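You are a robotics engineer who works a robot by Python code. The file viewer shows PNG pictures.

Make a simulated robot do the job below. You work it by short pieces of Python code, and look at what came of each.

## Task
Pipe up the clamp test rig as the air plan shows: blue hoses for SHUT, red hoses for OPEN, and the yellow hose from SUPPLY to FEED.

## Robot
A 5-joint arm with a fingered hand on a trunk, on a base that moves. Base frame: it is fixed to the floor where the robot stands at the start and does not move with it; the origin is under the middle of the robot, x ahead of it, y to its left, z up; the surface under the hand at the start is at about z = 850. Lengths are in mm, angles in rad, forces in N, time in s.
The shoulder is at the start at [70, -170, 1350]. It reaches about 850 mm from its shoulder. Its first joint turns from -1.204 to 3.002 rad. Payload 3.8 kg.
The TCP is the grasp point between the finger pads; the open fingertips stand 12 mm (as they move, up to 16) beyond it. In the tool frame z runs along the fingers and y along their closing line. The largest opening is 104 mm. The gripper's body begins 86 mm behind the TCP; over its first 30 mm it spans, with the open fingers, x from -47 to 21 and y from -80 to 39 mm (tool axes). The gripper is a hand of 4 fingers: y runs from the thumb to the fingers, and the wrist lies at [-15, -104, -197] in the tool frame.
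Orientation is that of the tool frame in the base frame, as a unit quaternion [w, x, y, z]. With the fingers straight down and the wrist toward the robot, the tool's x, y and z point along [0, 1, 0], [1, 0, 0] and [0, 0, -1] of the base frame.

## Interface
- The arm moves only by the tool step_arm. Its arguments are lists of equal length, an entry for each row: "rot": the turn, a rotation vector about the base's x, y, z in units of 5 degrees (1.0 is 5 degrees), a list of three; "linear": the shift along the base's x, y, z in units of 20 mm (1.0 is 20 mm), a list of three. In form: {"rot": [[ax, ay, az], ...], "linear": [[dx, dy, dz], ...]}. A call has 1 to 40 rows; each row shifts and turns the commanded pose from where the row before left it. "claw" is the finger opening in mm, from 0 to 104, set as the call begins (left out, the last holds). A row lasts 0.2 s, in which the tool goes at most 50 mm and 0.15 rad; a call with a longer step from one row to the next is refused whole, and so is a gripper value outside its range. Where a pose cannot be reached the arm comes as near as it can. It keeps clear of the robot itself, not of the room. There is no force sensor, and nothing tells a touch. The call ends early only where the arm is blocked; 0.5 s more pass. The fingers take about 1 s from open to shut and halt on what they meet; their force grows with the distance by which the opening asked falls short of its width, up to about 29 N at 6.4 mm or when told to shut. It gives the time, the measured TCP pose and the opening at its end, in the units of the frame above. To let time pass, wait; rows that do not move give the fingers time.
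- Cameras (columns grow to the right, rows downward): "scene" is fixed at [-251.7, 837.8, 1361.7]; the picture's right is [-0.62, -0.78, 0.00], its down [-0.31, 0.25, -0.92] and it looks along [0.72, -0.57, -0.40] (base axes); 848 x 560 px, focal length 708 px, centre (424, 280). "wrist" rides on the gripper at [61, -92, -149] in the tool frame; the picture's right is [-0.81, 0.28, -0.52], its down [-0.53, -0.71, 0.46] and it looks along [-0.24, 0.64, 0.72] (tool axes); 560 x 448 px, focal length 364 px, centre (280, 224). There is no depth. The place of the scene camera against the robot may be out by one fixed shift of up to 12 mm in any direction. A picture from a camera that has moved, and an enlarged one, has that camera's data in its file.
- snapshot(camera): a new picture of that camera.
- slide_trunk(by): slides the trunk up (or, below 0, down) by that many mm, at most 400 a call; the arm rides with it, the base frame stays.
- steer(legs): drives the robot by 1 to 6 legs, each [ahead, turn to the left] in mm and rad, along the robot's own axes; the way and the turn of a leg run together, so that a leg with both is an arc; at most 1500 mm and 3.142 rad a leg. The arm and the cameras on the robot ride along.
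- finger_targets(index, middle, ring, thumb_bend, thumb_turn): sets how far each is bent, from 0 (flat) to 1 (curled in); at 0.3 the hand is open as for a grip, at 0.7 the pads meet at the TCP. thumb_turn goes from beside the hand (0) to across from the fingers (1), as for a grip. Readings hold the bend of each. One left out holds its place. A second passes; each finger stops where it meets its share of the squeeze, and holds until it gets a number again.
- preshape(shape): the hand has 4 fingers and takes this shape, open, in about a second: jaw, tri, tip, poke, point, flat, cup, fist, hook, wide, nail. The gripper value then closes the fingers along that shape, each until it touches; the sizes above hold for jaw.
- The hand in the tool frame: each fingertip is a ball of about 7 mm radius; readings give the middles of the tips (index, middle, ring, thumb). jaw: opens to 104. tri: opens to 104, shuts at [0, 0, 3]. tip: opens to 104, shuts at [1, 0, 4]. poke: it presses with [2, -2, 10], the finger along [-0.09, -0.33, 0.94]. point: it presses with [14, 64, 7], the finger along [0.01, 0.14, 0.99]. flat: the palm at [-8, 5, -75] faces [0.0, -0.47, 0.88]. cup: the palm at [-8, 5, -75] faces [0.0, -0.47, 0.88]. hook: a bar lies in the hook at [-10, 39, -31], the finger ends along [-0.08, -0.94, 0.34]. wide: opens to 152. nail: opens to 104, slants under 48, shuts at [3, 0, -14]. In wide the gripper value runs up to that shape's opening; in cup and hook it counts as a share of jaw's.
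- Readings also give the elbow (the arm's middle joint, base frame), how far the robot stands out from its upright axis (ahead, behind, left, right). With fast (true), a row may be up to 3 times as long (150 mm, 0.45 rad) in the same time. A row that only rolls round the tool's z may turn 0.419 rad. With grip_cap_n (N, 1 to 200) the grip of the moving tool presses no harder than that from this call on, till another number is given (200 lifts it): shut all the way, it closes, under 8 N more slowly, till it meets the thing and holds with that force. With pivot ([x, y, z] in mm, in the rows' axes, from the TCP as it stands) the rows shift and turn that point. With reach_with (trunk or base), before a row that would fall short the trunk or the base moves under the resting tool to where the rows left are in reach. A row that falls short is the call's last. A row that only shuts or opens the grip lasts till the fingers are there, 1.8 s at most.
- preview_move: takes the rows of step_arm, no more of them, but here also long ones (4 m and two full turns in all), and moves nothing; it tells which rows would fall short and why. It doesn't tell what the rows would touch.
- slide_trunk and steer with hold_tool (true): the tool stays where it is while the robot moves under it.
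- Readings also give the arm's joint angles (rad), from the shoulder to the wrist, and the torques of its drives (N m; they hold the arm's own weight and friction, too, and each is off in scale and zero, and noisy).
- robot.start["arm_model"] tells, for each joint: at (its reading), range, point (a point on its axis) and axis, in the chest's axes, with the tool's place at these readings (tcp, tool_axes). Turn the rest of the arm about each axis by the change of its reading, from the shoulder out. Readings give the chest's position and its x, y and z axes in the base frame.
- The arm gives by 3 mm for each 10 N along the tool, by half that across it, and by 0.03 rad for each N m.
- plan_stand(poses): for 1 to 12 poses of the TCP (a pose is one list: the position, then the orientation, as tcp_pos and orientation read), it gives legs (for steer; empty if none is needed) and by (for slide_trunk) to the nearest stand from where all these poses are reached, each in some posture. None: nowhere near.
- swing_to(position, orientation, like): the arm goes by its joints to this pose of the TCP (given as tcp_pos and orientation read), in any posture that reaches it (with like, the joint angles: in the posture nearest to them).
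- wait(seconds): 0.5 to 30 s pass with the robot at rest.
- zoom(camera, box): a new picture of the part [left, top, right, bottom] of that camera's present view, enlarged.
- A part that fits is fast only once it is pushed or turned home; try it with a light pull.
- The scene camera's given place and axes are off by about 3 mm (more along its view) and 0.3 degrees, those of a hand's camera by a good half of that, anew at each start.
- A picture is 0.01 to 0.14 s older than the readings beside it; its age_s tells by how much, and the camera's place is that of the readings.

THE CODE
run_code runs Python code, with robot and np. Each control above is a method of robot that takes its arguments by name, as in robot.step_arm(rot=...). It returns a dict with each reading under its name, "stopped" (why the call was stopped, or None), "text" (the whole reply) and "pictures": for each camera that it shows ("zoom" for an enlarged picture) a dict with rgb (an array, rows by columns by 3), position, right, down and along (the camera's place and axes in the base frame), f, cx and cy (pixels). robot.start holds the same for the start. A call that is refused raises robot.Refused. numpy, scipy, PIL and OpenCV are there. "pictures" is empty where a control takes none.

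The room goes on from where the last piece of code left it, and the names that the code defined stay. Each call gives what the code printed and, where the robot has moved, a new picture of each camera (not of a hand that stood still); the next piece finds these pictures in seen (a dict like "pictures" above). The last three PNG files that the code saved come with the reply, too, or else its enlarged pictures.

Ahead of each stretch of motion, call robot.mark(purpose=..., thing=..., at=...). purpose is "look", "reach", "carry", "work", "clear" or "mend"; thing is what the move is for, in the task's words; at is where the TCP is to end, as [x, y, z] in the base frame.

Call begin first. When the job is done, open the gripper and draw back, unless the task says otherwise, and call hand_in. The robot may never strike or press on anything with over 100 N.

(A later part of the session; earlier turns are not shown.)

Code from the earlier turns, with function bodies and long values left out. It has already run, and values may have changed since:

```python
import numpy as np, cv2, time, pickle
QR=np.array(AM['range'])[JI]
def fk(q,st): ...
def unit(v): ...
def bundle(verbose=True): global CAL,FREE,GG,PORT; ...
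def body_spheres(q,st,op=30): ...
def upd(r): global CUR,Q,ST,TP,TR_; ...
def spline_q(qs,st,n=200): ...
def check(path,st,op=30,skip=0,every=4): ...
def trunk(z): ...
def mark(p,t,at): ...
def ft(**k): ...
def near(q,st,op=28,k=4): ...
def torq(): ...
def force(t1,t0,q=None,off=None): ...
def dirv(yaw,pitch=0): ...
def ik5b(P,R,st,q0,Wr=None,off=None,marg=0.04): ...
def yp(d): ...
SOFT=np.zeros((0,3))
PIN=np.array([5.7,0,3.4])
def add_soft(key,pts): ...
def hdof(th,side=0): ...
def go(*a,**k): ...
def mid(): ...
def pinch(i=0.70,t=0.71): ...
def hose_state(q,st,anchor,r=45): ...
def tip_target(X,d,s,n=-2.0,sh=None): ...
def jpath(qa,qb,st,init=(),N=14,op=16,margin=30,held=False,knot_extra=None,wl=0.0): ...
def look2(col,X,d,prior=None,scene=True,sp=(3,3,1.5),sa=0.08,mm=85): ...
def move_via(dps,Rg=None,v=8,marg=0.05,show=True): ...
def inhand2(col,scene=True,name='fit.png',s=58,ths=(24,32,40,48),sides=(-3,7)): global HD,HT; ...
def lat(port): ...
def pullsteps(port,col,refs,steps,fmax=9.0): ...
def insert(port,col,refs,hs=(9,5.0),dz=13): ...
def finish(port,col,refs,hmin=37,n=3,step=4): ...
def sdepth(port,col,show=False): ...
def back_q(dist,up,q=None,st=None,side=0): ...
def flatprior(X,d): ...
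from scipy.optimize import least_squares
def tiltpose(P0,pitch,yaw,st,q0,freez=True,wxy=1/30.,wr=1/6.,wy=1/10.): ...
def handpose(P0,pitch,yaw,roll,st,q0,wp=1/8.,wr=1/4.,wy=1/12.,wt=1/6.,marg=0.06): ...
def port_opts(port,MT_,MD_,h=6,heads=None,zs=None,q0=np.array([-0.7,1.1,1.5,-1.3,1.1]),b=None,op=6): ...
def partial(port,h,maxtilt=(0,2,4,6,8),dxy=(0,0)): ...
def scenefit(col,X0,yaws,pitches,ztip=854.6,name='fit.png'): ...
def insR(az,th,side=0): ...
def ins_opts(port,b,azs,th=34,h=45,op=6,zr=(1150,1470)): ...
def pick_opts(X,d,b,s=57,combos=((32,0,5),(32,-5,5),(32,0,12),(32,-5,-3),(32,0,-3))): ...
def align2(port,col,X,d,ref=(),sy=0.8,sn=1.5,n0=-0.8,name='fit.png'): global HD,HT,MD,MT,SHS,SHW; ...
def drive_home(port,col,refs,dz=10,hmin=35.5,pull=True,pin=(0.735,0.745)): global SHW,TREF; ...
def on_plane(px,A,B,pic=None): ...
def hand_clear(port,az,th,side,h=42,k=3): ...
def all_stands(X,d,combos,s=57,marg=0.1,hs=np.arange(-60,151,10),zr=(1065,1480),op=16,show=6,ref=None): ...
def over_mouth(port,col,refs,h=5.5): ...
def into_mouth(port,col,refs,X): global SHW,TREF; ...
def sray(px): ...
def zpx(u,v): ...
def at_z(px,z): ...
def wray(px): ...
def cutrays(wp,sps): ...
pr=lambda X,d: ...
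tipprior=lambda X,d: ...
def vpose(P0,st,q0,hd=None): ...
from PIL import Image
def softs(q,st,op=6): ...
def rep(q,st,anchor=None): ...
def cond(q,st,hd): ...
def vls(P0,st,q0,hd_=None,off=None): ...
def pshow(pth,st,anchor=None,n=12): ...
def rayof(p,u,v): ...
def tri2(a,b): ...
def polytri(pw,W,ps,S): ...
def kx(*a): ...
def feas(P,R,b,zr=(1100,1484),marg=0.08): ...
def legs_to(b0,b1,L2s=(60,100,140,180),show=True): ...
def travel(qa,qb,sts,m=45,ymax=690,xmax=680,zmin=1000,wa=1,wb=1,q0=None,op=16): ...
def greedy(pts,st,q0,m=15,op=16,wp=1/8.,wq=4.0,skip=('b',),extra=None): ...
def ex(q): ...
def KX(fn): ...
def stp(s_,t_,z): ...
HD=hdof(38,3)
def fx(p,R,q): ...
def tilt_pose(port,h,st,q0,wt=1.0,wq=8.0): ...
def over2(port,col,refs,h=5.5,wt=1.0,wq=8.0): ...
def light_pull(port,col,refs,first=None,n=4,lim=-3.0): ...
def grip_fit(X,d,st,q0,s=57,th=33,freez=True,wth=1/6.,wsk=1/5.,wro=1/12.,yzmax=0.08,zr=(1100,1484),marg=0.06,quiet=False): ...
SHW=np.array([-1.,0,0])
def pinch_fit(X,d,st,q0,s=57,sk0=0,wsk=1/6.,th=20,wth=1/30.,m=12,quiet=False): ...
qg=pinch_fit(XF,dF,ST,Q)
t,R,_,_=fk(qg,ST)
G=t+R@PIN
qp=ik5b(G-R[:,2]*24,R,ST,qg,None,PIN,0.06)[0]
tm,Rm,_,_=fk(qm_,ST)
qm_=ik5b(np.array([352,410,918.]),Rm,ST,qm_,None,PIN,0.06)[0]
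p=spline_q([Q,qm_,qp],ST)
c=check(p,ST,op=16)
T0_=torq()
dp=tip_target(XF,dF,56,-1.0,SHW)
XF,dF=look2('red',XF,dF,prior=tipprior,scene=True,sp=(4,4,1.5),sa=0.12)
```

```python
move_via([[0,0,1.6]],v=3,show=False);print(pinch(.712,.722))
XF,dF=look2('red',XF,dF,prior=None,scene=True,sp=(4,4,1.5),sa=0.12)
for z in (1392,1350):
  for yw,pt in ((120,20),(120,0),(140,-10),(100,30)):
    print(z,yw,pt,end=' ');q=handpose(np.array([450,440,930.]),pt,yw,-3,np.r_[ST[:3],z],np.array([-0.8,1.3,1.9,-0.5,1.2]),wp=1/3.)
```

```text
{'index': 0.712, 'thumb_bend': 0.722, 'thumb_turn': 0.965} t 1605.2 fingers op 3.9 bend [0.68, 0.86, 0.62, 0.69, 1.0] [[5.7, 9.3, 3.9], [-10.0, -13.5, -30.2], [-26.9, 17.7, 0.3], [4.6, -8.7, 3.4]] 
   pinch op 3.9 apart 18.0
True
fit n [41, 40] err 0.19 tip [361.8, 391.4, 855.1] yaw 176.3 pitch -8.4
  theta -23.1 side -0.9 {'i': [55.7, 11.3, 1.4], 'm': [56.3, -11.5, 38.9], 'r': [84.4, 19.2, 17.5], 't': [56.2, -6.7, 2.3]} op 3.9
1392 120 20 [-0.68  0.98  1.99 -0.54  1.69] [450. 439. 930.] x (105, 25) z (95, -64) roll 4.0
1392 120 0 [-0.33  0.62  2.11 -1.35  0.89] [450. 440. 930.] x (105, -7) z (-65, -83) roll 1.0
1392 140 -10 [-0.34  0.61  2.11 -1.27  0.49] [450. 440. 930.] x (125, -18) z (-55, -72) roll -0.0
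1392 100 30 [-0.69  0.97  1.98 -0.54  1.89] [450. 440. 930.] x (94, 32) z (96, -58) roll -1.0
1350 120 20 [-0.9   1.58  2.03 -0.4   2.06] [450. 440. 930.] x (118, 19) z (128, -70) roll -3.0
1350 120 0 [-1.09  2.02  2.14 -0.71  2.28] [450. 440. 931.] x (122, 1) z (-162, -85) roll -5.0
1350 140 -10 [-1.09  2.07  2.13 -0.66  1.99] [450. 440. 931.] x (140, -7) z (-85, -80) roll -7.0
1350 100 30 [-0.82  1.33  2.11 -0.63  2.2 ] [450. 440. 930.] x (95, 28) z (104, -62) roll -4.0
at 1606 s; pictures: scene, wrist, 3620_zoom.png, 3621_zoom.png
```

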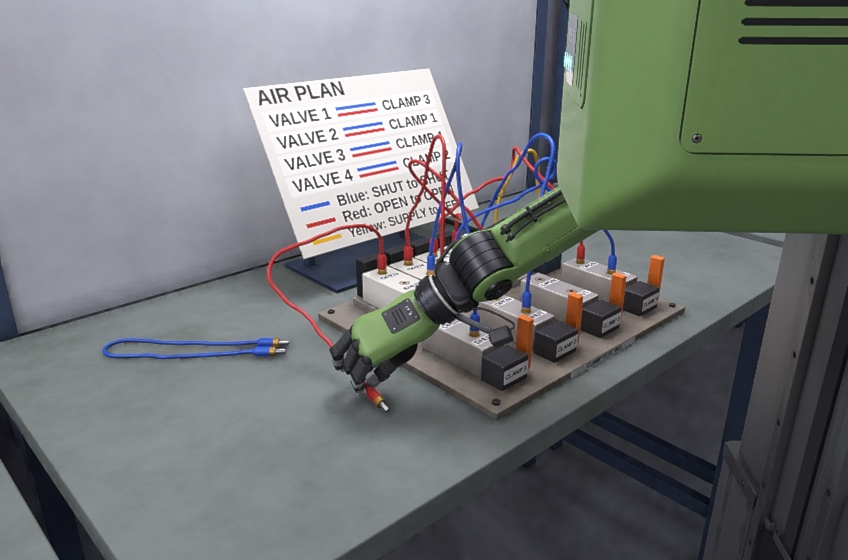

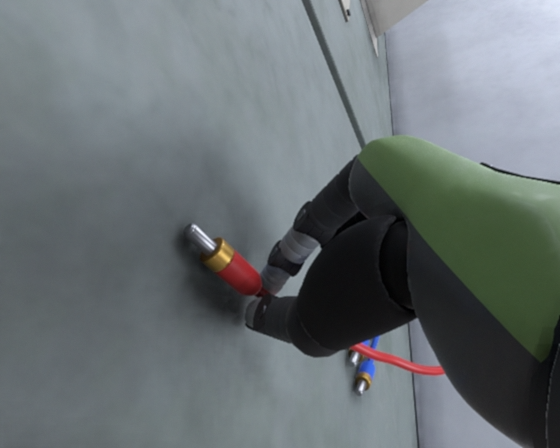

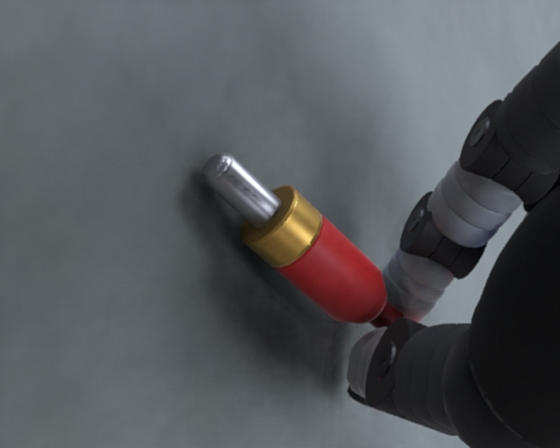

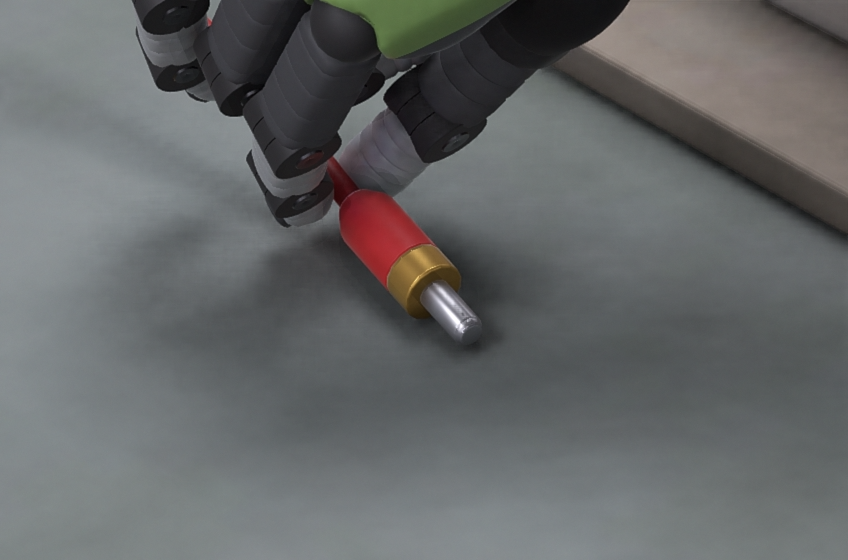

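```python
print(ST)
qa=handpose(np.array([415,425,885.]),-12,155,0,ST,Q,wp=1/3.)
qb=handpose(np.array([410,470,895.]),12,130,-2,ST,qa+[0,0.2,0,0,0.6],wp=1/3.)
qc=handpose(np.array([405,505,895.]),30,118,-2,ST,qb+[0,0,0,0,0.3],wp=1/3.)
p=spline_q([Q,qa,qb,qc],ST);c=check(p,ST,op=6);pshow(p,ST,'V1O',n=6)
```

```text
[ -66.2   398.6     0.85 1391.6 ]
[-0.55  0.63  2.06 -0.85  0.36] [415. 425. 885.] x (141, -18) z (-31, -72) roll 2.0
[-0.45  0.54  2.07 -1.02  0.97] [410. 470. 895.] x (107, 7) z (84, -83) roll 3.0
[-0.49  0.51  1.99 -0.72  1.36] [405. 505. 895.] x (96, 29) z (92, -61) roll 2.0
path: min clear (4.1, 'ttip', 'table') at 0.0 self 129 z 870.0 898.0 len 120.0
[-0.74, 0.79, 1.87, -0.2, 0.01] roll 5 ([415, 389, 864], 'plug', (171, -62)) tip [389, 393, 813] {} [('ttip', 'table', 4)] [320.1, -0.6, 0.3]
[-0.65, 0.72, 1.98, -0.54, 0.11] roll 2 ([420, 405, 873], 'plug', (162, -58)) tip [392, 414, 825] {} [('ttip', 'table', 14)] [319.7, -0.5, 0.3]
[-0.58, 0.66, 2.05, -0.78, 0.28] roll 2 ([416, 419, 883], 'plug', (149, -52)) tip [387, 437, 838] {} [('ttip', 'table', 24)] [322.5, -0.3, 0.3]
[-0.51, 0.6, 2.06, -0.92, 0.51] roll 3 ([413, 436, 887], 'plug', (132, -43)) tip [385, 467, 848] {} [('ttip', 'table', 28)] [330.3, 0.1, 0.2]
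[-0.46, 0.55, 2.07, -1.01, 0.84] roll 4 ([412, 461, 893], 'plug', (114, -30)) tip [391, 506, 865] {} [('ttip', 'table', 34)] [345.4, 0.5, -0.2]
[-0.45, 0.53, 2.06, -0.98, 1.11] roll 2 ([408, 481, 895], 'plug', (103, -18)) tip [396, 534, 878] {} [('ttip', 'table', 36)] [363.0, 0.7, -0.6]
[-0.49, 0.51, 1.99, -0.73, 1.35] roll 2 ([405, 504, 895], 'plug', (97, -2)) tip [398, 561, 893] {} [('rtip', 'table', 33)] [386.1, 0.9, -1.0]
[-0.49, 0.51, 1.99, -0.72, 1.36] roll 2 ([405, 505, 895], 'plug', (97, -2)) tip [398, 561, 893] {} [('rtip', 'table', 33)] [386.8, 0.9, -1.0]
at 1606 s; pictures: none, as the robot has not moved
```

```python
qc=handpose(np.array([408,478,890.]),25,118,-2,ST,qc,wp=1/3.)
qb=handpose(np.array([411,452,888.]),3,135,-2,ST,qb,wp=1/3.)
qa=handpose(np.array([415,418,880.]),-15,158,0,ST,qa,wp=1/3.)
p=spline_q([Q,qa,qb,qc],ST);c=check(p,ST,op=6)
mark('carry','red hose free plug, turn it for the hook',[408,478,890])
ft(ring=.45);go(p,v=9,w=0.07,acc=4,v1=3,quiet=True);print(CUR['opening'])
z=robot.zoom(camera='scene',box=[200,240,430,440]);Image.fromarray(z['pictures']['zoom']['rgb']).save('z1.png')
```

```text
[-0.53  0.58  2.   -0.74  1.35] [408. 478. 890.] x (98, 24) z (93, -66) roll 2.0
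[-0.44  0.54  2.06 -1.06  0.74] [411. 452. 888.] x (117, -4) z (-38, -86) roll 2.0
[-0.58  0.65  2.04 -0.78  0.3 ] [415. 418. 880.] x (146, -21) z (-28, -69) roll 2.0
path: min clear (4.1, 'ttip', 'table') at 0.0 self 136 z 870.0 892.0 len 91.0
{'ring': 0.45} t 1606.6 fingers op 3.6 bend [0.68, 0.86, 0.45, 0.69, 1.0] [[5.7, 9.3, 3.9], [-10.0, -13.5, -30.2], [-26.9, 39.7, 0.2], [4.6, -8.7, 3.4]] 
3.3
at 1612 s; pictures: scene, wrist, z1.png
```

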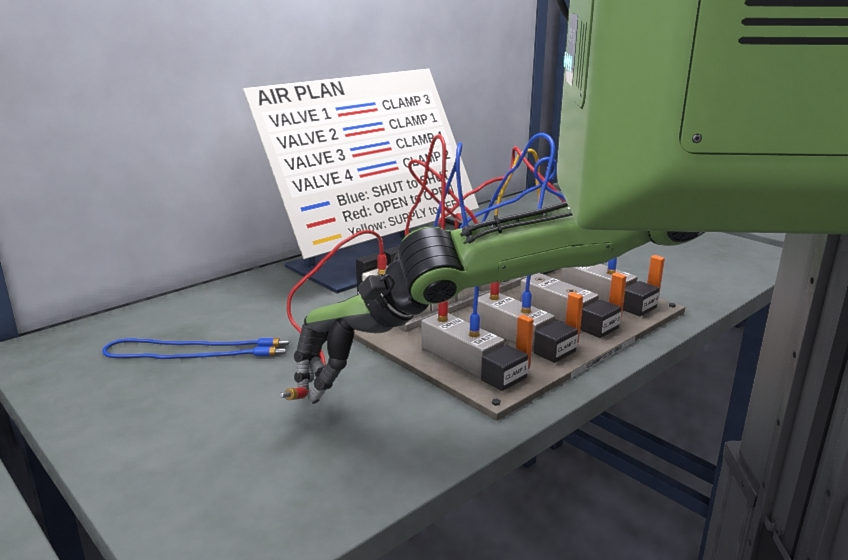

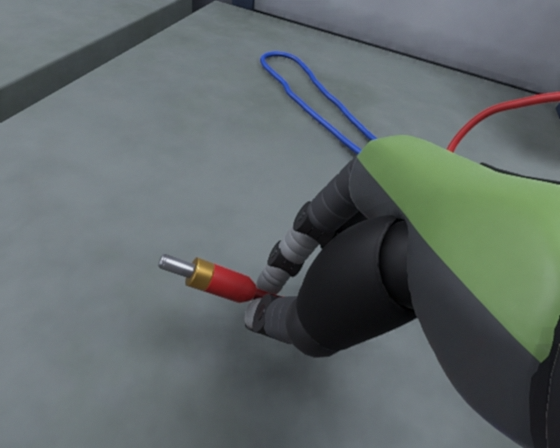

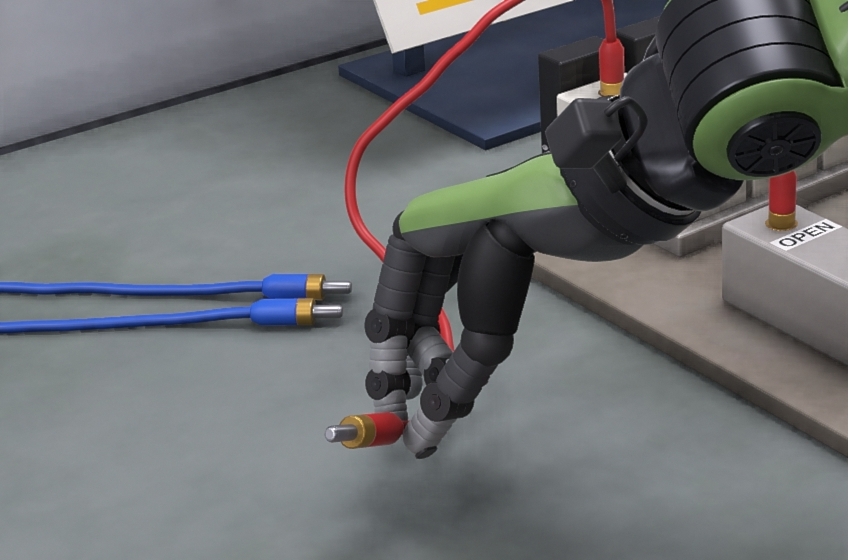

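```python
r=inhand2('red',scene=True,s=57,ths=(0,8,16,24),sides=(0,8))
z=robot.zoom(camera='scene',box=[270,330,370,420]);Image.fromarray(z['pictures']['zoom']['rgb']).save('z1.png')
```

```text
t 1612.3 n [21, 59] tip [388.7, 521.3, 916.7] yaw/pitch 118 27.0 | theta -5.0 side -17.0 op 3.3 s/y/deep {'i': [56.9, 8.1, 1.5], 'm': [62.4, -18.6, -33.0], 'r': [96.6, 27.6, -5.7], 't': [52.6, -9.4, 1.5]}
at 1612 s; pictures: fit.png, z1.png
```

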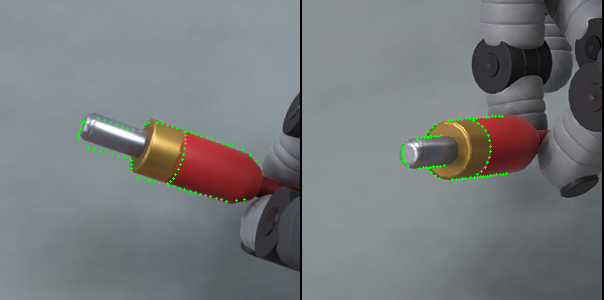

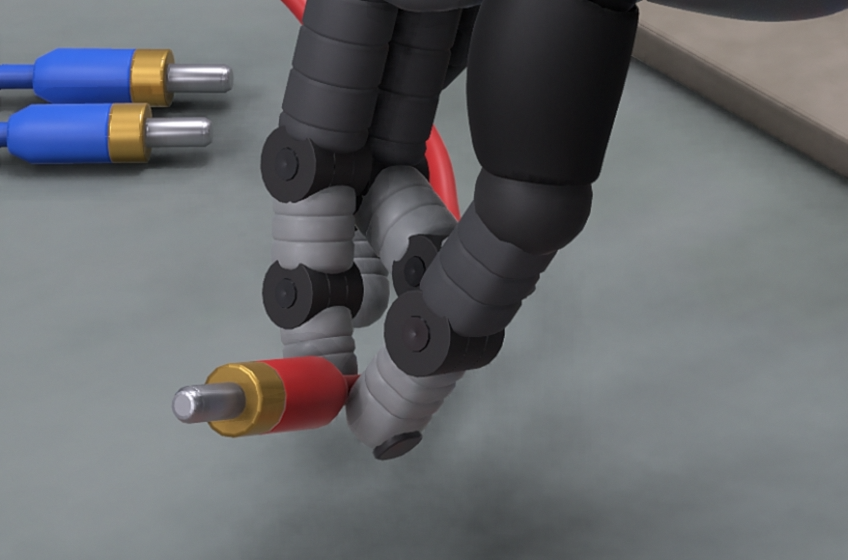

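```python
trunk(ST[3]-16);print(mid()+SHW,near(Q,ST,6,2))
ft(index=.694,thumb_bend=.702);upd(robot.wait(seconds=0.5))
r=inhand2('red',scene=True,s=57,ths=(5,15,25,35),sides=(-15,-5))
```

```text
t 1613.3 stopped None tcp [410.1, 473.0, 877.4] op 3.3 st [-65.0, 398.6, 0.85, 1377.6] q [-0.53, 0.58, 2.0, -0.74, 1.35] model-meas [0.8, -0.6, -0.3] 0.19
[408.1  478.27 876.45] [('rtip', 'table', 17.0), ('ttip', 'table', 17.6)]
{'index': 0.694, 'thumb_bend': 0.702} t 1614.1 fingers op 5.9 bend [0.67, 0.86, 0.45, 0.7, 1.0] [[6.3, 10.3, 4.8], [-10.0, -13.5, -30.2], [-26.9, 39.7, 0.2], [4.3, -10.8, 4.2]] 
t 1614.8 n [25, 53] tip [378.3, 522.2, 865.4] yaw/pitch 125 -8.2 | theta 32.4 side -27.3 op 5.9 s/y/deep {'i': [57.6, 11.1, -2.0], 'm': [75.6, -24.3, -23.8], 'r': [98.2, 22.9, 12.3], 't': [49.7, -8.6, -2.0]}
at 1615 s; pictures: scene, wrist, fit.png
```

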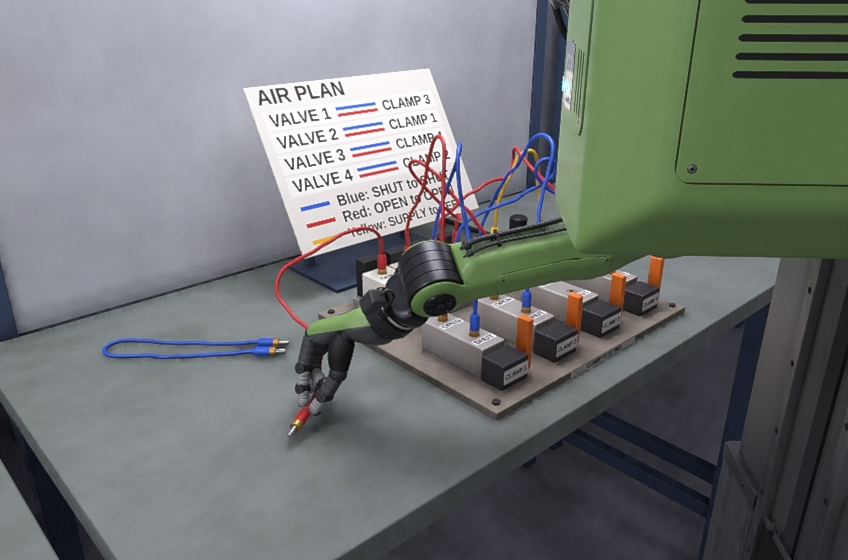

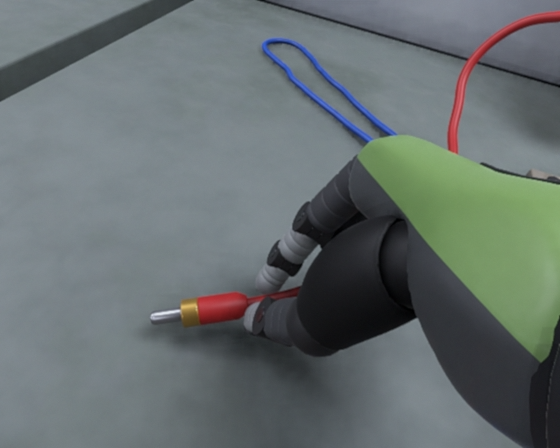

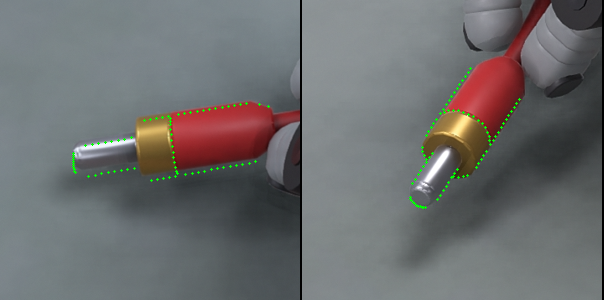

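```python
print(pinch(.708,.718));ft(ring=.66);ft(ring=.775)
r=inhand2('red',scene=True,s=56,ths=(30,38,46),sides=(-15,-5,3))
z=robot.zoom(camera='scene',box=[250,330,370,450]);Image.fromarray(z['pictures']['zoom']['rgb']).save('z1.png')
```

```text
{'index': 0.708, 'thumb_bend': 0.718, 'thumb_turn': 0.965} t 1615.7 fingers op 3.7 bend [0.67, 0.86, 0.45, 0.7, 1.0] [[6.4, 8.7, 4.8], [-10.0, -13.5, -30.2], [-26.9, 39.7, 0.2], [3.0, -10.4, 4.2]] 
   pinch op 3.7 apart 19.4
True
{'ring': 0.66} t 1617.5 fingers op 3.6 bend [0.68, 0.86, 0.64, 0.7, 1.0] [[6.4, 8.7, 4.8], [-10.0, -13.5, -30.2], [-27.9, 15.5, 0.7], [4.0, -9.1, 4.3]] 
{'ring': 0.775} t 1618.7 fingers op 2.9 bend [0.68, 0.86, 0.76, 0.7, 0.99] [[6.4, 8.7, 4.8], [-10.0, -13.5, -30.2], [-26.4, -4.6, -11.2], [4.0, -9.1, 4.3]] 
t 1618.7 n [32, 49] tip [390.8, 525.9, 853.1] yaw/pitch 112 -19.8 | theta 44.1 side -14.5 op 2.9 s/y/deep {'i': [55.7, 9.1, -3.9], 'm': [85.2, -20.3, -19.8], 'r': [86.0, -13.2, 5.9], 't': [53.3, -8.7, -3.9]}
at 1620 s; pictures: scene, wrist, fit.png, z1.png
```

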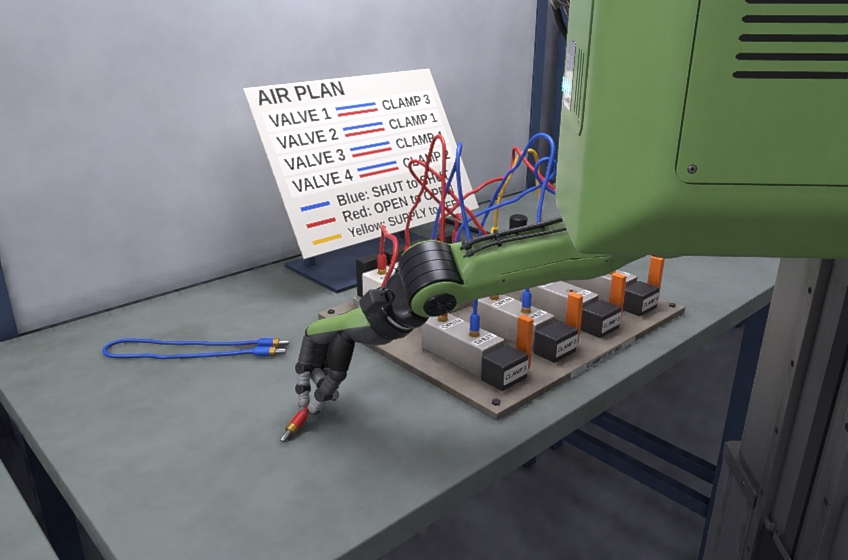

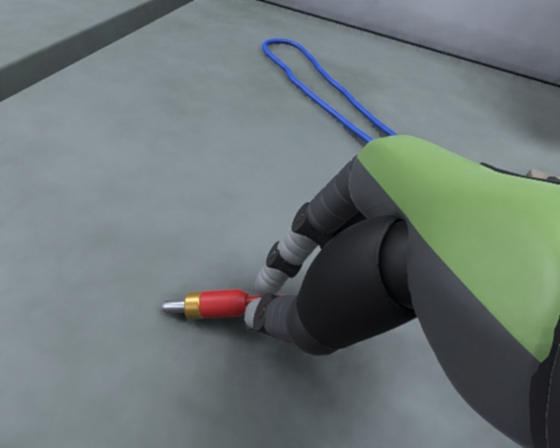

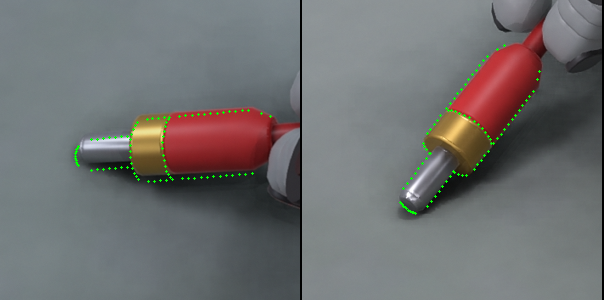

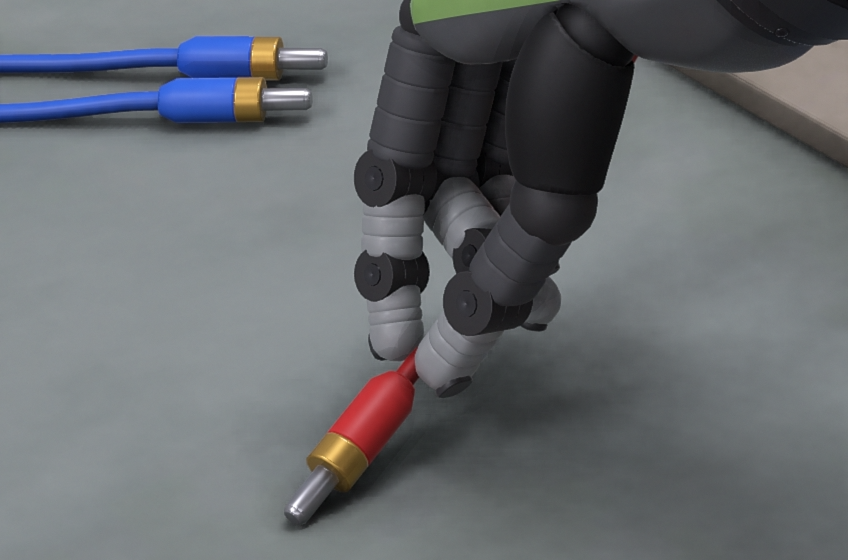

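```python
X,d=r;SHW=np.array([-1.,0.5,-0.5]);T0_=torq()
ft(index=.672,thumb_bend=.682)
move_via([np.r_[-unit(d[:2])*0.5,-4.5]],v=3,show=False)
X,d=look2('red',X,d,prior=tipprior,scene=True,sp=(4,4,1.5),sa=0.12)
z=robot.zoom(camera='scene',box=[270,360,350,450]);Image.fromarray(z['pictures']['zoom']['rgb']).save('z1.png')
z=robot.zoom(camera='wrist',box=[150,240,320,370]);Image.fromarray(z['pictures']['zoom']['rgb']).save('z2.png')
```

```text
{'index': 0.672, 'thumb_bend': 0.682} t 1620.4 fingers op 6.5 bend [0.67, 0.86, 0.76, 0.69, 0.99] [[5.6, 10.0, 4.3], [-8.8, -15.1, -31.1], [-26.3, -5.8, -11.7], [3.7, -11.3, 4.3]] 
fit n [26, 53] err 0.13 tip [389.2, 527.5, 854.7] yaw 110.5 pitch -15.6
  theta 39.7 side -13.3 {'i': [57.7, 11.3, -0.1], 'm': [84.8, -20.9, 17.9], 'r': [88.0, -12.1, -8.2], 't': [54.3, -9.8, -1.3]} op 6.5
at 1621 s; pictures: scene, wrist, z1.png, z2.png
```

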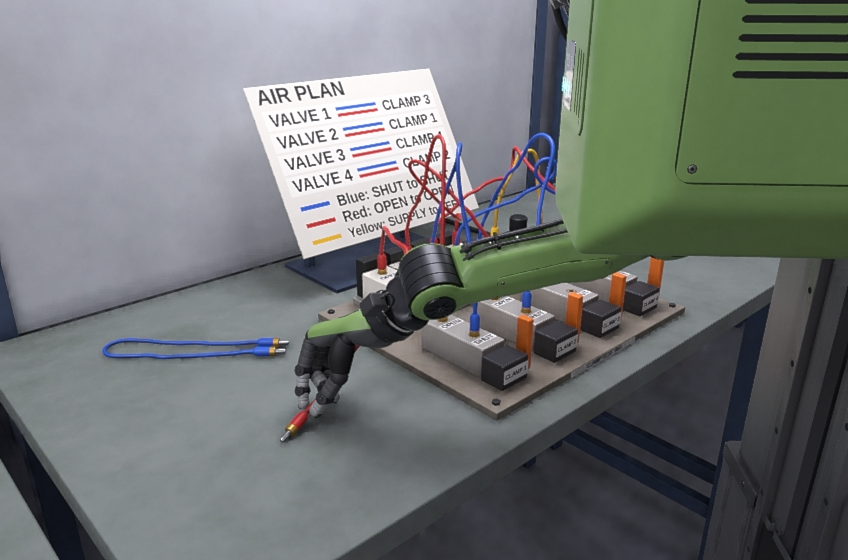

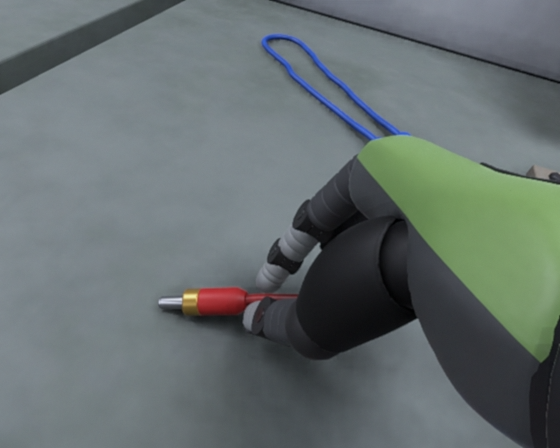

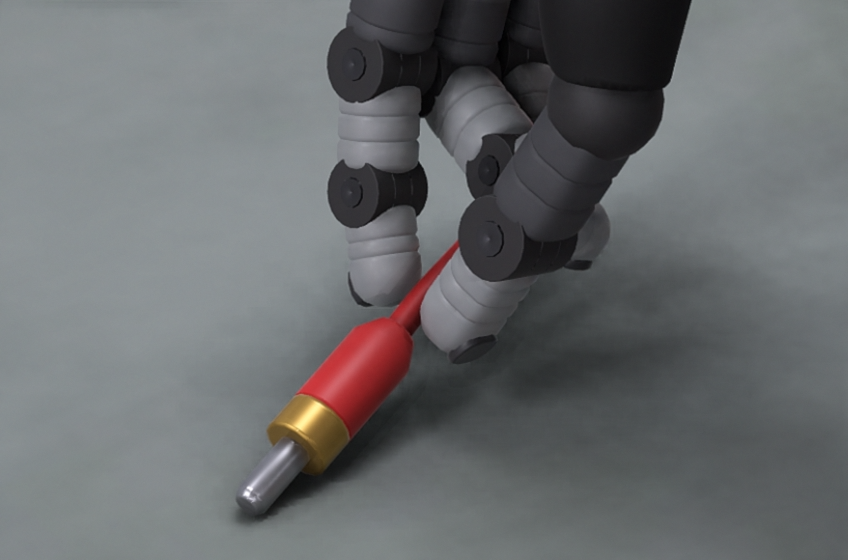

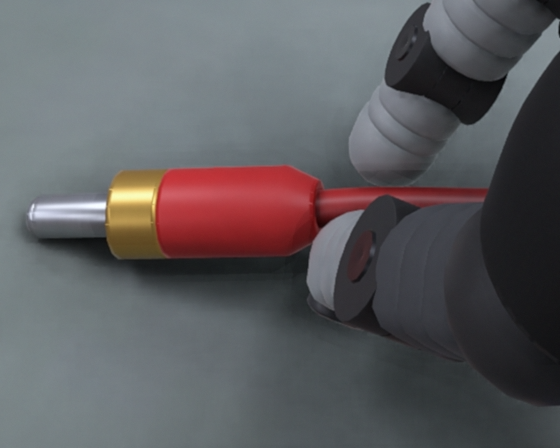

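```python
move_via([[0,0,-1.5]],v=3,show=False);print(pinch(.715,.725))
r=inhand2('red',scene=True,s=56,ths=(34,42),sides=(-12,-4),name=None)
for h in (0.3,0.4,0.5,0.6):
  for az in (-10,0,10,20):
    for q,z in feas(PORT['C3O']+[0,0,58],insR(az,37,0),np.r_[ST[:2],h],zr=(1200,1520)):
        s=np.r_[ST[:2],h,z];print(h,az,round(z),q.round(2).tolist(),'cond',round(cond(q,s,HD)),softs(q,s),[(n[0],n[1],round(n[2])) for n in near(q,s-[0,0,0,22],6,12) if n[1]!='arch'][:1])
```

```text
{'index': 0.715, 'thumb_bend': 0.725, 'thumb_turn': 0.965} t 1622.9 fingers op 3.4 bend [0.69, 0.87, 0.76, 0.7, 0.99] [[6.8, 8.9, 2.9], [-8.8, -15.1, -31.1], [-26.3, -5.8, -11.7], [4.8, -9.2, 2.1]] 
   pinch op 3.4 apart 18.2
True
t 1623.4 n [19, 55] tip [390.4, 528.3, 854.1] yaw/pitch 109 -16.6 | theta 40.8 side -12.2 op 3.4 s/y/deep {'i': [57.9, 11.3, -0.9], 'm': [86.1, -18.7, -17.6], 'r': [88.6, -10.7, 8.8], 't': [56.1, -6.8, -0.9]}
0.3 -10 1435 [-0.64, 1.11, 1.41, 0.43, -0.19] cond 81 {} [('ttip', 'C3', 28)]
0.3 0 1406 [-0.7, 1.23, 1.37, 0.62, -0.18] cond 91 {} [('ttip', 'C3', 28)]
0.3 10 1376 [-0.74, 1.34, 1.31, 0.82, -0.18] cond 100 {} [('cam', 'lever4', 27)]
0.3 20 1343 [-0.77, 1.45, 1.24, 1.02, -0.19] cond 100 {} [('cam', 'lever4', 23)]
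0.4 -10 1483 [-0.62, 0.97, 1.2, 0.56, -0.27] cond 84 {} [('ttip', 'C3', 28)]
0.4 0 1448 [-0.69, 1.1, 1.2, 0.72, -0.25] cond 96 {} [('ttip', 'C3', 28)]
0.4 10 1415 [-0.75, 1.22, 1.17, 0.9, -0.25] cond 110 {} [('cam', 'lever4', 27)]
0.4 20 1380 [-0.8, 1.33, 1.11, 1.08, -0.26] cond 113 {} [('cam', 'lever4', 23)]
0.5 0 1484 [-0.67, 0.99, 1.0, 0.84, -0.3] cond 86 {} [('ttip', 'C3', 28)]
0.5 10 1446 [-0.74, 1.1, 1.0, 0.99, -0.3] cond 97 {} [('cam', 'lever4', 27)]
0.5 20 1408 [-0.8, 1.22, 0.97, 1.16, -0.31] cond 104 {} [('cam', 'lever4', 23)]
0.6 0 1513 [-0.62, 0.89, 0.77, 0.98, -0.34] cond 71 {} [('ttip', 'C3', 28)]
0.6 10 1471 [-0.72, 1.0, 0.81, 1.1, -0.33] cond 81 {} [('cam', 'lever4', 27)]
0.6 20 1430 [-0.79, 1.11, 0.81, 1.26, -0.35] cond 89 {} [('cam', 'lever4', 23)]
at 1623 s; pictures: scene, wrist, 3657_zoom.png, 3658_zoom.png, 3659_zoom.png
```

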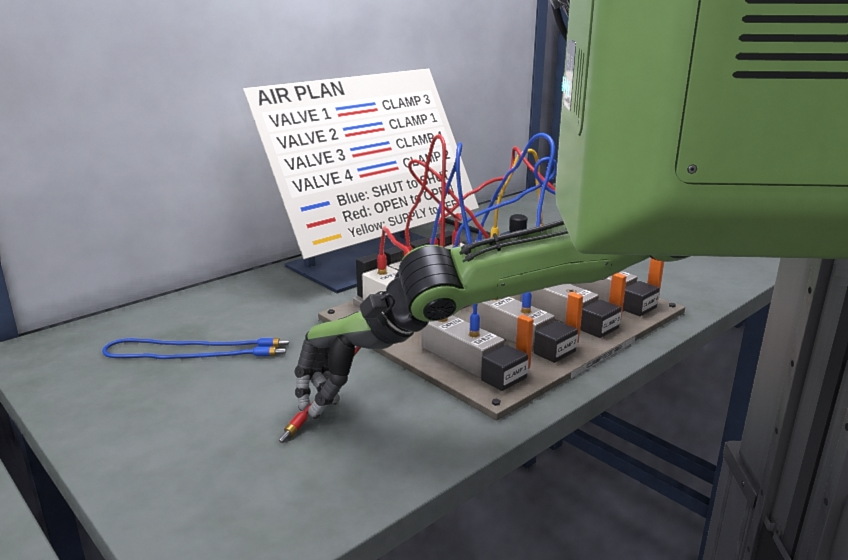

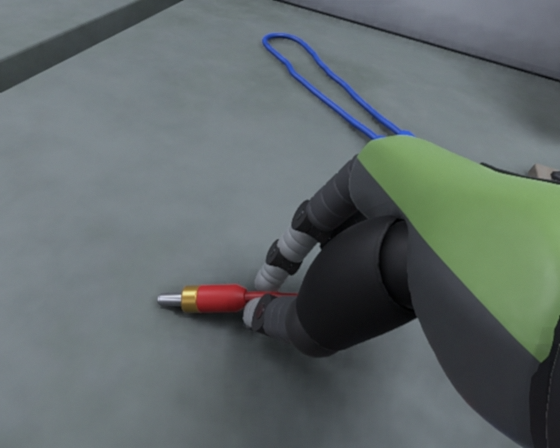

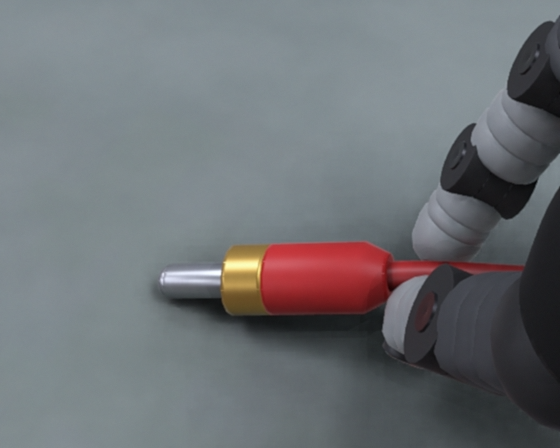

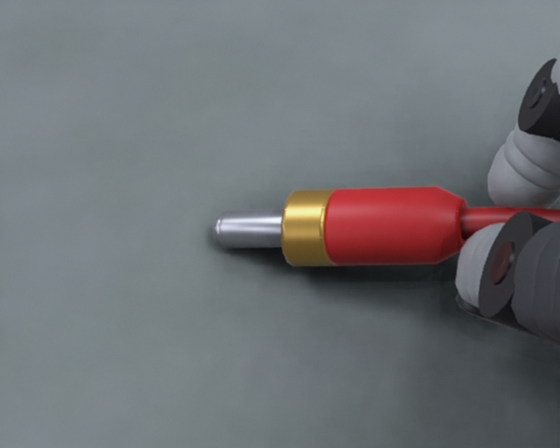

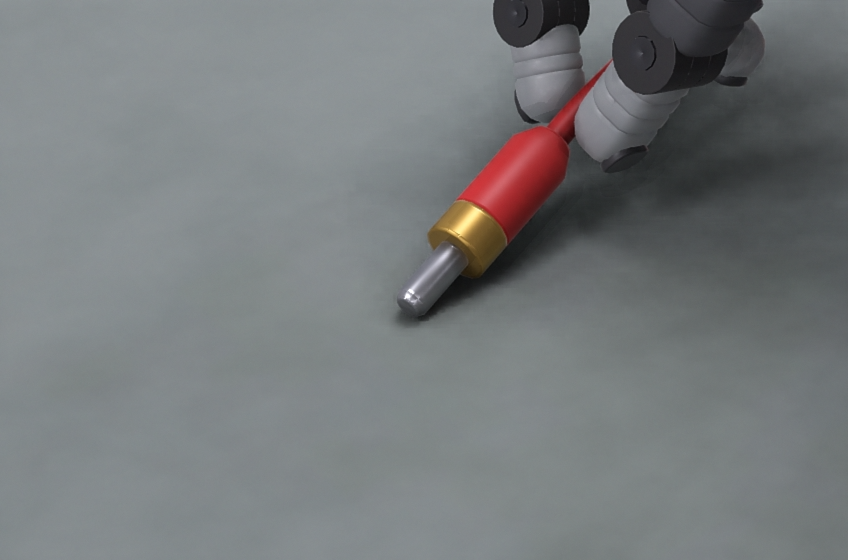

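```python
ps=seen['scene'];A_=PORT['V3S'];B_=PORT['C4S'];nrm=np.array([(B_-A_)[1],-(B_-A_)[0],0]);pts=[]
for u,v in ((457,243),(460,228),(480,212),(505,202),(530,190),(548,184),(553,168),(545,158),(536,164),(537,178),(555,193),(580,210),(603,226),(612,252)):
    o,dd=rayof(ps,u,v);o=o+[-8.7,-10.4,0];pts.append(o+dd*((A_-o)@nrm)/(dd@nrm))
print(np.round(pts).astype(int).tolist(),np.linalg.norm(np.diff(pts,axis=0),axis=1).sum());add_soft('b',pts)
HD=hdof(39,-3)
sA=ST.copy();sA2=np.r_[ST[:3],1470];sB=np.r_[ST[:2],0.5,1470]
qA=handpose(np.array([430,440,1100.]),0,140,-8,sA,Q,wp=1/4.);rep(qA,sA2,'V1O');rep(qA,sB,'V1O')
qB=handpose(np.array([440,170,1215.]),-10,165,-8,sB,qA,wp=1/4.);rep(qB,sB,'V1O')
qC=handpose(np.array([430,45,1205.]),-15,190,-8,sB,qB,wp=1/4.);rep(qC,sB,'V1O')
qD=handpose(np.array([385,-5,1130.]),-30,190,-5,sB,qC,wp=1/4.);rep(qD,sB,'V1O')
qE=handpose(np.array([400,-5,1040.]),-45,185,-3,sB,qD,wp=1/4.);rep(qE,sB,'V1O')
qF=vls(PORT['C3O']+[-5,-3,78],sB,np.array([-0.7,1.05,1.0,0.9,-0.3]));rep(qF,sB,'V1O')
```

```text
[[555, 113, 961], [553, 109, 986], [534, 84, 1013], [510, 53, 1030], [486, 22, 1049], [469, 0, 1059], [465, -4, 1085], [474, 6, 1100], [482, 17, 1091], [480, 15, 1069], [462, -9, 1044], [436, -43, 1016], [412, -74, 989], [400, -89, 944]] 455.9870040758846
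[-0.77  1.79  2.45 -1.12  1.42] [ 460.  462. 1062.] x (143, -24) z (-17, -64) roll 8.0
       [('rtip', 'arch', 216), ('tip_', 'arch', 217)] {} (np.float64(421.56901616085986), np.float64(-0.619085102909799), np.float64(1.173481845296352)) ([460, 462, 1154], 'plug', (138, -63), 'z', (-17, -64))
       [('rtip', 'arch', 52), ('ttip', 'arch', 56)] {} (np.float64(367.32969839315), np.float64(0.4198523170338914), np.float64(0.7184657129189397)) ([450, 279, 1154], 'plug', (118, -63), 'z', (-37, -64))
[-0.16  0.98  2.45 -1.95  0.15] [ 450.  171. 1206.] x (118, -52) z (-78, -36) roll -8.0
       [('idip', 'arch', 51), ('itip', 'arch', 52)] {} (np.float64(436.57732246709054), np.float64(0.8705262442441898), np.float64(-0.05435195119910692)) ([450, 171, 1206], 'plug', (-151, -79), 'z', (-78, -36))
[-1.09  1.81  2.33 -1.93  0.63] [ 431.   47. 1204.] x (-155, -60) z (-71, 4) roll -30.0
       [('idip', 'arch', 33), ('itip', 'arch', 37)] {} (np.float64(412.6664108734983), np.float64(1.1759301350663995), np.float64(-0.37798873247556575)) ([431, 47, 1204], 'plug', (-104, -37), 'z', (-71, 4))
[-1.09  1.58  2.21 -1.77  0.99] [ 386.   -2. 1127.] x (141, -68) z (-87, -15) roll -16.0
       [('iprox', 'arch', 0), ('mprox', 'arch', 4)] {'a': [(0, 'iprox')]} (np.float64(428.03563044731845), np.float64(1.1923009487459797), np.float64(-0.8309603294100035)) ([386, -2, 1127], 'plug', (-120, -60), 'z', (-87, -15))
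[-1.09  1.51  2.01 -1.29  1.22] [ 401.   -4. 1039.] x (114, -50) z (-89, -37) roll -11.0
       [('palm3', 'arch', -10), ('palm1', 'arch', -7)] {'a': [(-10, 'palm3'), (-7, 'palm1')]} (np.float64(398.9998867712776), np.float64(1.0866627553566213), np.float64(-0.9675021018290753)) ([401, -4, 1039], 'plug', (-167, -75), 'z', (-89, -37))
[-0.73  1.09  0.98  1.01 -0.23] res 0.0 az 10
       [('tmcp', 'arch', 18), ('rtip', 'arch', 21)] {} (np.float64(355.26332510126105), np.float64(0.9766978165362283), np.float64(0.8985460905195505)) ([447, 17, 986], 'plug', (-130, -90), 'z', (10, -39))
at 1623 s; pictures: none, as the robot has not moved
```

```python
qE=handpose(np.array([405,-5,1040.]),-45,190,-3,sB,qF,wp=1/4.);rep(qE,sB,'V1O')
qD=handpose(np.array([385,-5,1130.]),-30,190,-5,sB,qE,wp=1/4.);rep(qD,sB,'V1O')
qC=handpose(np.array([420,45,1205.]),-25,190,-8,sB,qD,wp=1/4.);rep(qC,sB,'V1O')
qB=handpose(np.array([440,170,1215.]),-25,175,-8,sB,qC,wp=1/4.);rep(qB,sB,'V1O')
qA2=handpose(np.array([440,290,1190.]),-25,150,-8,sB,qB,wp=1/4.);rep(qA2,sB,'V1O');rep(qA2,sA2,'V1O')
```

```text
[-0.98  1.31  0.93  1.31 -0.34] [ 405.   -5. 1039.] x (-150, -46) z (29, -44) roll -0.0
       [('ttip', 'arch', 30), ('rtip', 'arch', 37)] {} (np.float64(406.30023339970376), np.float64(0.5419525642271806), np.float64(1.3835583826608715)) ([405, -5, 1039], 'plug', (-117, -84), 'z', (29, -44))
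[-1.09  1.49  0.76  1.78 -0.36] [ 387.   -7. 1128.] x (-142, -44) z (55, -45) roll 9.0
       [('rtip', 'arch', 51), ('rdip', 'arch', 53)] {} (np.float64(465.54007206256097), np.float64(0.01012554431619451), np.float64(1.5889280937072108)) ([387, -7, 1128], 'plug', (-175, -81), 'z', (55, -45))
[-1.04  1.68  0.76  1.95 -0.21] [ 429.   44. 1196.] x (-137, -41) z (73, -45) roll 15.0
       [('ttip', 'arch', 30), ('itip', 'arch', 39)] {} (np.float64(464.90078208121434), np.float64(-0.3248053673609101), np.float64(1.2827716794953965)) ([429, 44, 1196], 'plug', (-178, -75), 'z', (73, -45))
[-0.94  1.85  1.12  1.77 -0.16] [ 446.  170. 1212.] x (-126, -43) z (87, -42) roll 17.0
       [('ttip', 'arch', 60), ('itip', 'arch', 68)] {} (np.float64(436.9632982672313), np.float64(-0.762283258780443), np.float64(0.5626901020554594)) ([446, 170, 1212], 'plug', (-177, -75), 'z', (87, -42))
[-0.85  2.15  1.59  1.01  1.05] [ 444.  293. 1187.] x (-157, 7) z (151, -79) roll 9.0
       [('tip_', 'arch', 78), ('ttip', 'arch', 81)] {} (np.float64(357.43851817538126), np.float64(-0.6465284566742754), np.float64(0.5800632903078025)) ([444, 293, 1187], 'plug', (-160, -32), 'z', (151, -79))
       [('cam', 'arch', 215), ('cam2', 'arch', 236)] {} (np.float64(476.9571231571922), np.float64(-1.469242463180383), np.float64(0.021395919584874298)) ([450, 474, 1187], 'plug', (-140, -32), 'z', (171, -79))
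at 1623 s; pictures: none, as the robot has not moved
```

```python
def KXs(fn,st):
    def kx(*a):
        q=[x for x in a if np.ndim(x)==1 and len(x)==5][0];t,R,_,_=fk(q,st);return np.atleast_1d(np.array(fn(t+R@PIN,R,q),float))
    return kx
def crossx(anchor,st,zc=1195,Lm=425):
    def f(p,R,q):
        L,sd,ou=hose_state(q,st,anchor)
        w=np.clip((p[1]-15)/35.,0,1)
        return [max(0,L-Lm)/6,max(0,-0.35-sd)*12,max(0,-0.3-ou)*12,max(0,R[2,1]-0.15)*25,w*max(0,zc-p[2])/4,w*max(0,405-p[0])/5,max(0,p[0]-480)/6,max(0,-25-p[1])/5]
    return f
sB=np.r_[ST[:2],0.5,1476];sA2=np.r_[ST[:3],1476]
qF=vls(PORT['C3O']+[-6,-4,80],sB,qF)
qA=handpose(np.array([440,465,1195.]),-15,145,-3,sA2,qA,wp=1/2.);rep(qA,sA2,'V1O');rep(qA,sB,'V1O')
qB=handpose(np.array([440,170,1210.]),0,210,-3,sB,qA2,wp=1/4.);rep(qB,sB,'V1O')
qC=handpose(np.array([420,45,1200.]),-10,215,-3,sB,qB,wp=1/4.);rep(qC,sB,'V1O')
pth=jpath(qA,qF,sB,init=[qA2,qB,qC,qD,qE],N=20,op=6,margin=18,held=True,knot_extra=KXs(crossx('V1O',sB),sB));check(pth,sB,op=6);pshow(pth,sB,'V1O',n=16)
```

```text
[-0.72  1.07  0.98  1.   -0.23] res 0.0 az 9
[-0.73  1.82  2.45 -1.02  1.21] [ 459.  481. 1172.] x (158, -31) z (-12, -59) roll 5.0
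       [('tip_', 'arch', 237), ('tmcp', 'arch', 242)] {} (np.float64(460.5642569858709), np.float64(-0.9840354100389571), np.float64(1.1064502399962486)) ([459, 481, 1172], 'plug', (157, -70), 'z', (-12, -59))
       [('ttip', 'arch', 79), ('rtip', 'arch', 82)] {} (np.float64(389.13097673498254), np.float64(0.1683773592736924), np.float64(0.8504157085822135)) ([456, 297, 1172], 'plug', (137, -70), 'z', (-32, -59))
[-1.08  2.1   1.1   1.62  0.99] [ 444.  171. 1208.] x (-153, 22) z (172, -64) roll 14.0
       [('rtip', 'arch', 52), ('rdip', 'arch', 55)] {} (np.float64(345.35518135747657), np.float64(-0.1463249416371459), np.float64(0.6995770996769249)) ([444, 171, 1208], 'plug', (-159, -17), 'z', (172, -64))
[-1.09  1.76  0.77  1.9   0.28] [ 425.   43. 1198.] x (-148, -13) z (94, -63) roll 23.0
       [('ttip', 'arch', 33), ('itip', 'arch', 43)] {} (np.float64(428.19837467038275), np.float64(0.010248352231449384), np.float64(1.3043728196425721)) ([425, 43, 1198], 'plug', (-166, -49), 'z', (94, -63))
path: min clear (14.4, 'rtip', 'arch') at 0.98 self 172 z 995.0 1205.0 len 651.0
[-0.73, 1.82, 2.45, -1.02, 1.21] roll 5 ([456, 297, 1172], 'plug', (137, -70)) tip [441, 310, 1119] {} [('ttip', 'arch', 79)] [389.1, 0.2, 0.9]
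[-0.67, 1.92, 2.38, -0.79, 1.34] roll 9 ([473, 337, 1192], 'plug', (135, -63)) tip [455, 355, 1141] {} [('ttip', 'arch', 118)] [398.2, -0.2, 0.9]
[-0.65, 2.01, 2.26, -0.47, 1.5] roll 9 ([480, 363, 1195], 'plug', (142, -53)) tip [453, 385, 1149] {} [('rtip', 'arch', 138)] [390.3, -0.3, 0.9]
[-0.66, 2.04, 2.09, -0.11, 1.64] roll 8 ([481, 370, 1194], 'plug', (148, -41)) tip [444, 393, 1157] {} [('rtip', 'arch', 140)] [373.7, -0.4, 0.9]
[-0.69, 2.06, 1.9, 0.26, 1.69] roll 6 ([480, 355, 1194], 'plug', (156, -31)) tip [436, 375, 1165] {} [('rtip', 'arch', 126)] [357.3, -0.4, 0.8]
[-0.74, 2.06, 1.72, 0.59, 1.64] roll 4 ([480, 323, 1195], 'plug', (164, -25)) tip [430, 337, 1171] {} [('rtip', 'arch', 100)] [342.7, -0.3, 0.7]
[-0.8, 2.06, 1.55, 0.86, 1.55] roll 3 ([480, 285, 1197], 'plug', (172, -22)) tip [427, 292, 1176] {} [('rtip', 'arch', 71)] [332.3, -0.2, 0.6]
[-0.87, 2.06, 1.38, 1.11, 1.43] roll 4 ([480, 242, 1199], 'plug', (179, -20)) tip [426, 243, 1180] {} [('rtip', 'arch', 47)] [327.5, -0.1, 0.6]
[-0.94, 2.04, 1.21, 1.32, 1.3] roll 6 ([480, 196, 1201], 'plug', (-176, -19)) tip [426, 192, 1183] {} [('ttip', 'arch', 43)] [330.0, 0.1, 0.7]
[-1.01, 2.01, 1.04, 1.49, 1.16] roll 7 ([480, 148, 1203], 'plug', (-172, -20)) tip [427, 141, 1183] {} [('itip', 'arch', 59)] [341.4, 0.3, 0.7]
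[-1.07, 1.96, 0.88, 1.61, 0.99] roll 9 ([480, 98, 1203], 'plug', (-170, -25)) tip [429, 88, 1179] {} [('ttip', 'arch', 63)] [362.8, 0.4, 0.8]
[-1.09, 1.88, 0.76, 1.67, 0.77] roll 9 ([481, 48, 1196], 'plug', (-167, -34)) tip [435, 37, 1164] {} [('ttip', 'arch', 43)] [390.9, 0.6, 0.9]
[-1.09, 1.78, 0.71, 1.66, 0.46] roll 9 ([473, 12, 1176], 'plug', (-162, -47)) tip [436, 0, 1134] {} [('itip', 'arch', 28)] [410.6, 0.7, 1.1]
[-1.05, 1.64, 0.76, 1.6, 0.16] roll 9 ([455, -2, 1145], 'plug', (-160, -62)) tip [429, -11, 1095] {} [('idip', 'arch', 24)] [417.1, 0.6, 1.2]
[-0.99, 1.48, 0.84, 1.5, -0.06] roll 7 ([435, 1, 1105], 'plug', (-165, -75)) tip [420, -3, 1050] {} [('rpip', 'arch', 17)] [413.3, 0.5, 1.3]
[-0.9, 1.31, 0.92, 1.35, -0.18] roll 6 ([425, 9, 1059], 'plug', (-180, -83)) tip [418, 9, 1002] {} [('rtip', 'arch', 18)] [398.4, 0.6, 1.2]
[-0.79, 1.15, 0.96, 1.14, -0.23] roll 4 ([433, 16, 1013], 'plug', (154, -88)) tip [431, 16, 956] {} [('rtip', 'arch', 14)] [373.4, 0.9, 1.1]
[-0.72, 1.07, 0.98, 1.0, -0.23] roll 3 ([446, 16, 988], 'plug', (146, -90)) tip [446, 16, 931] {} [('rtip', 'arch', 19)] [357.2, 1.0, 0.9]
at 1623 s; pictures: none, as the robot has not moved
```

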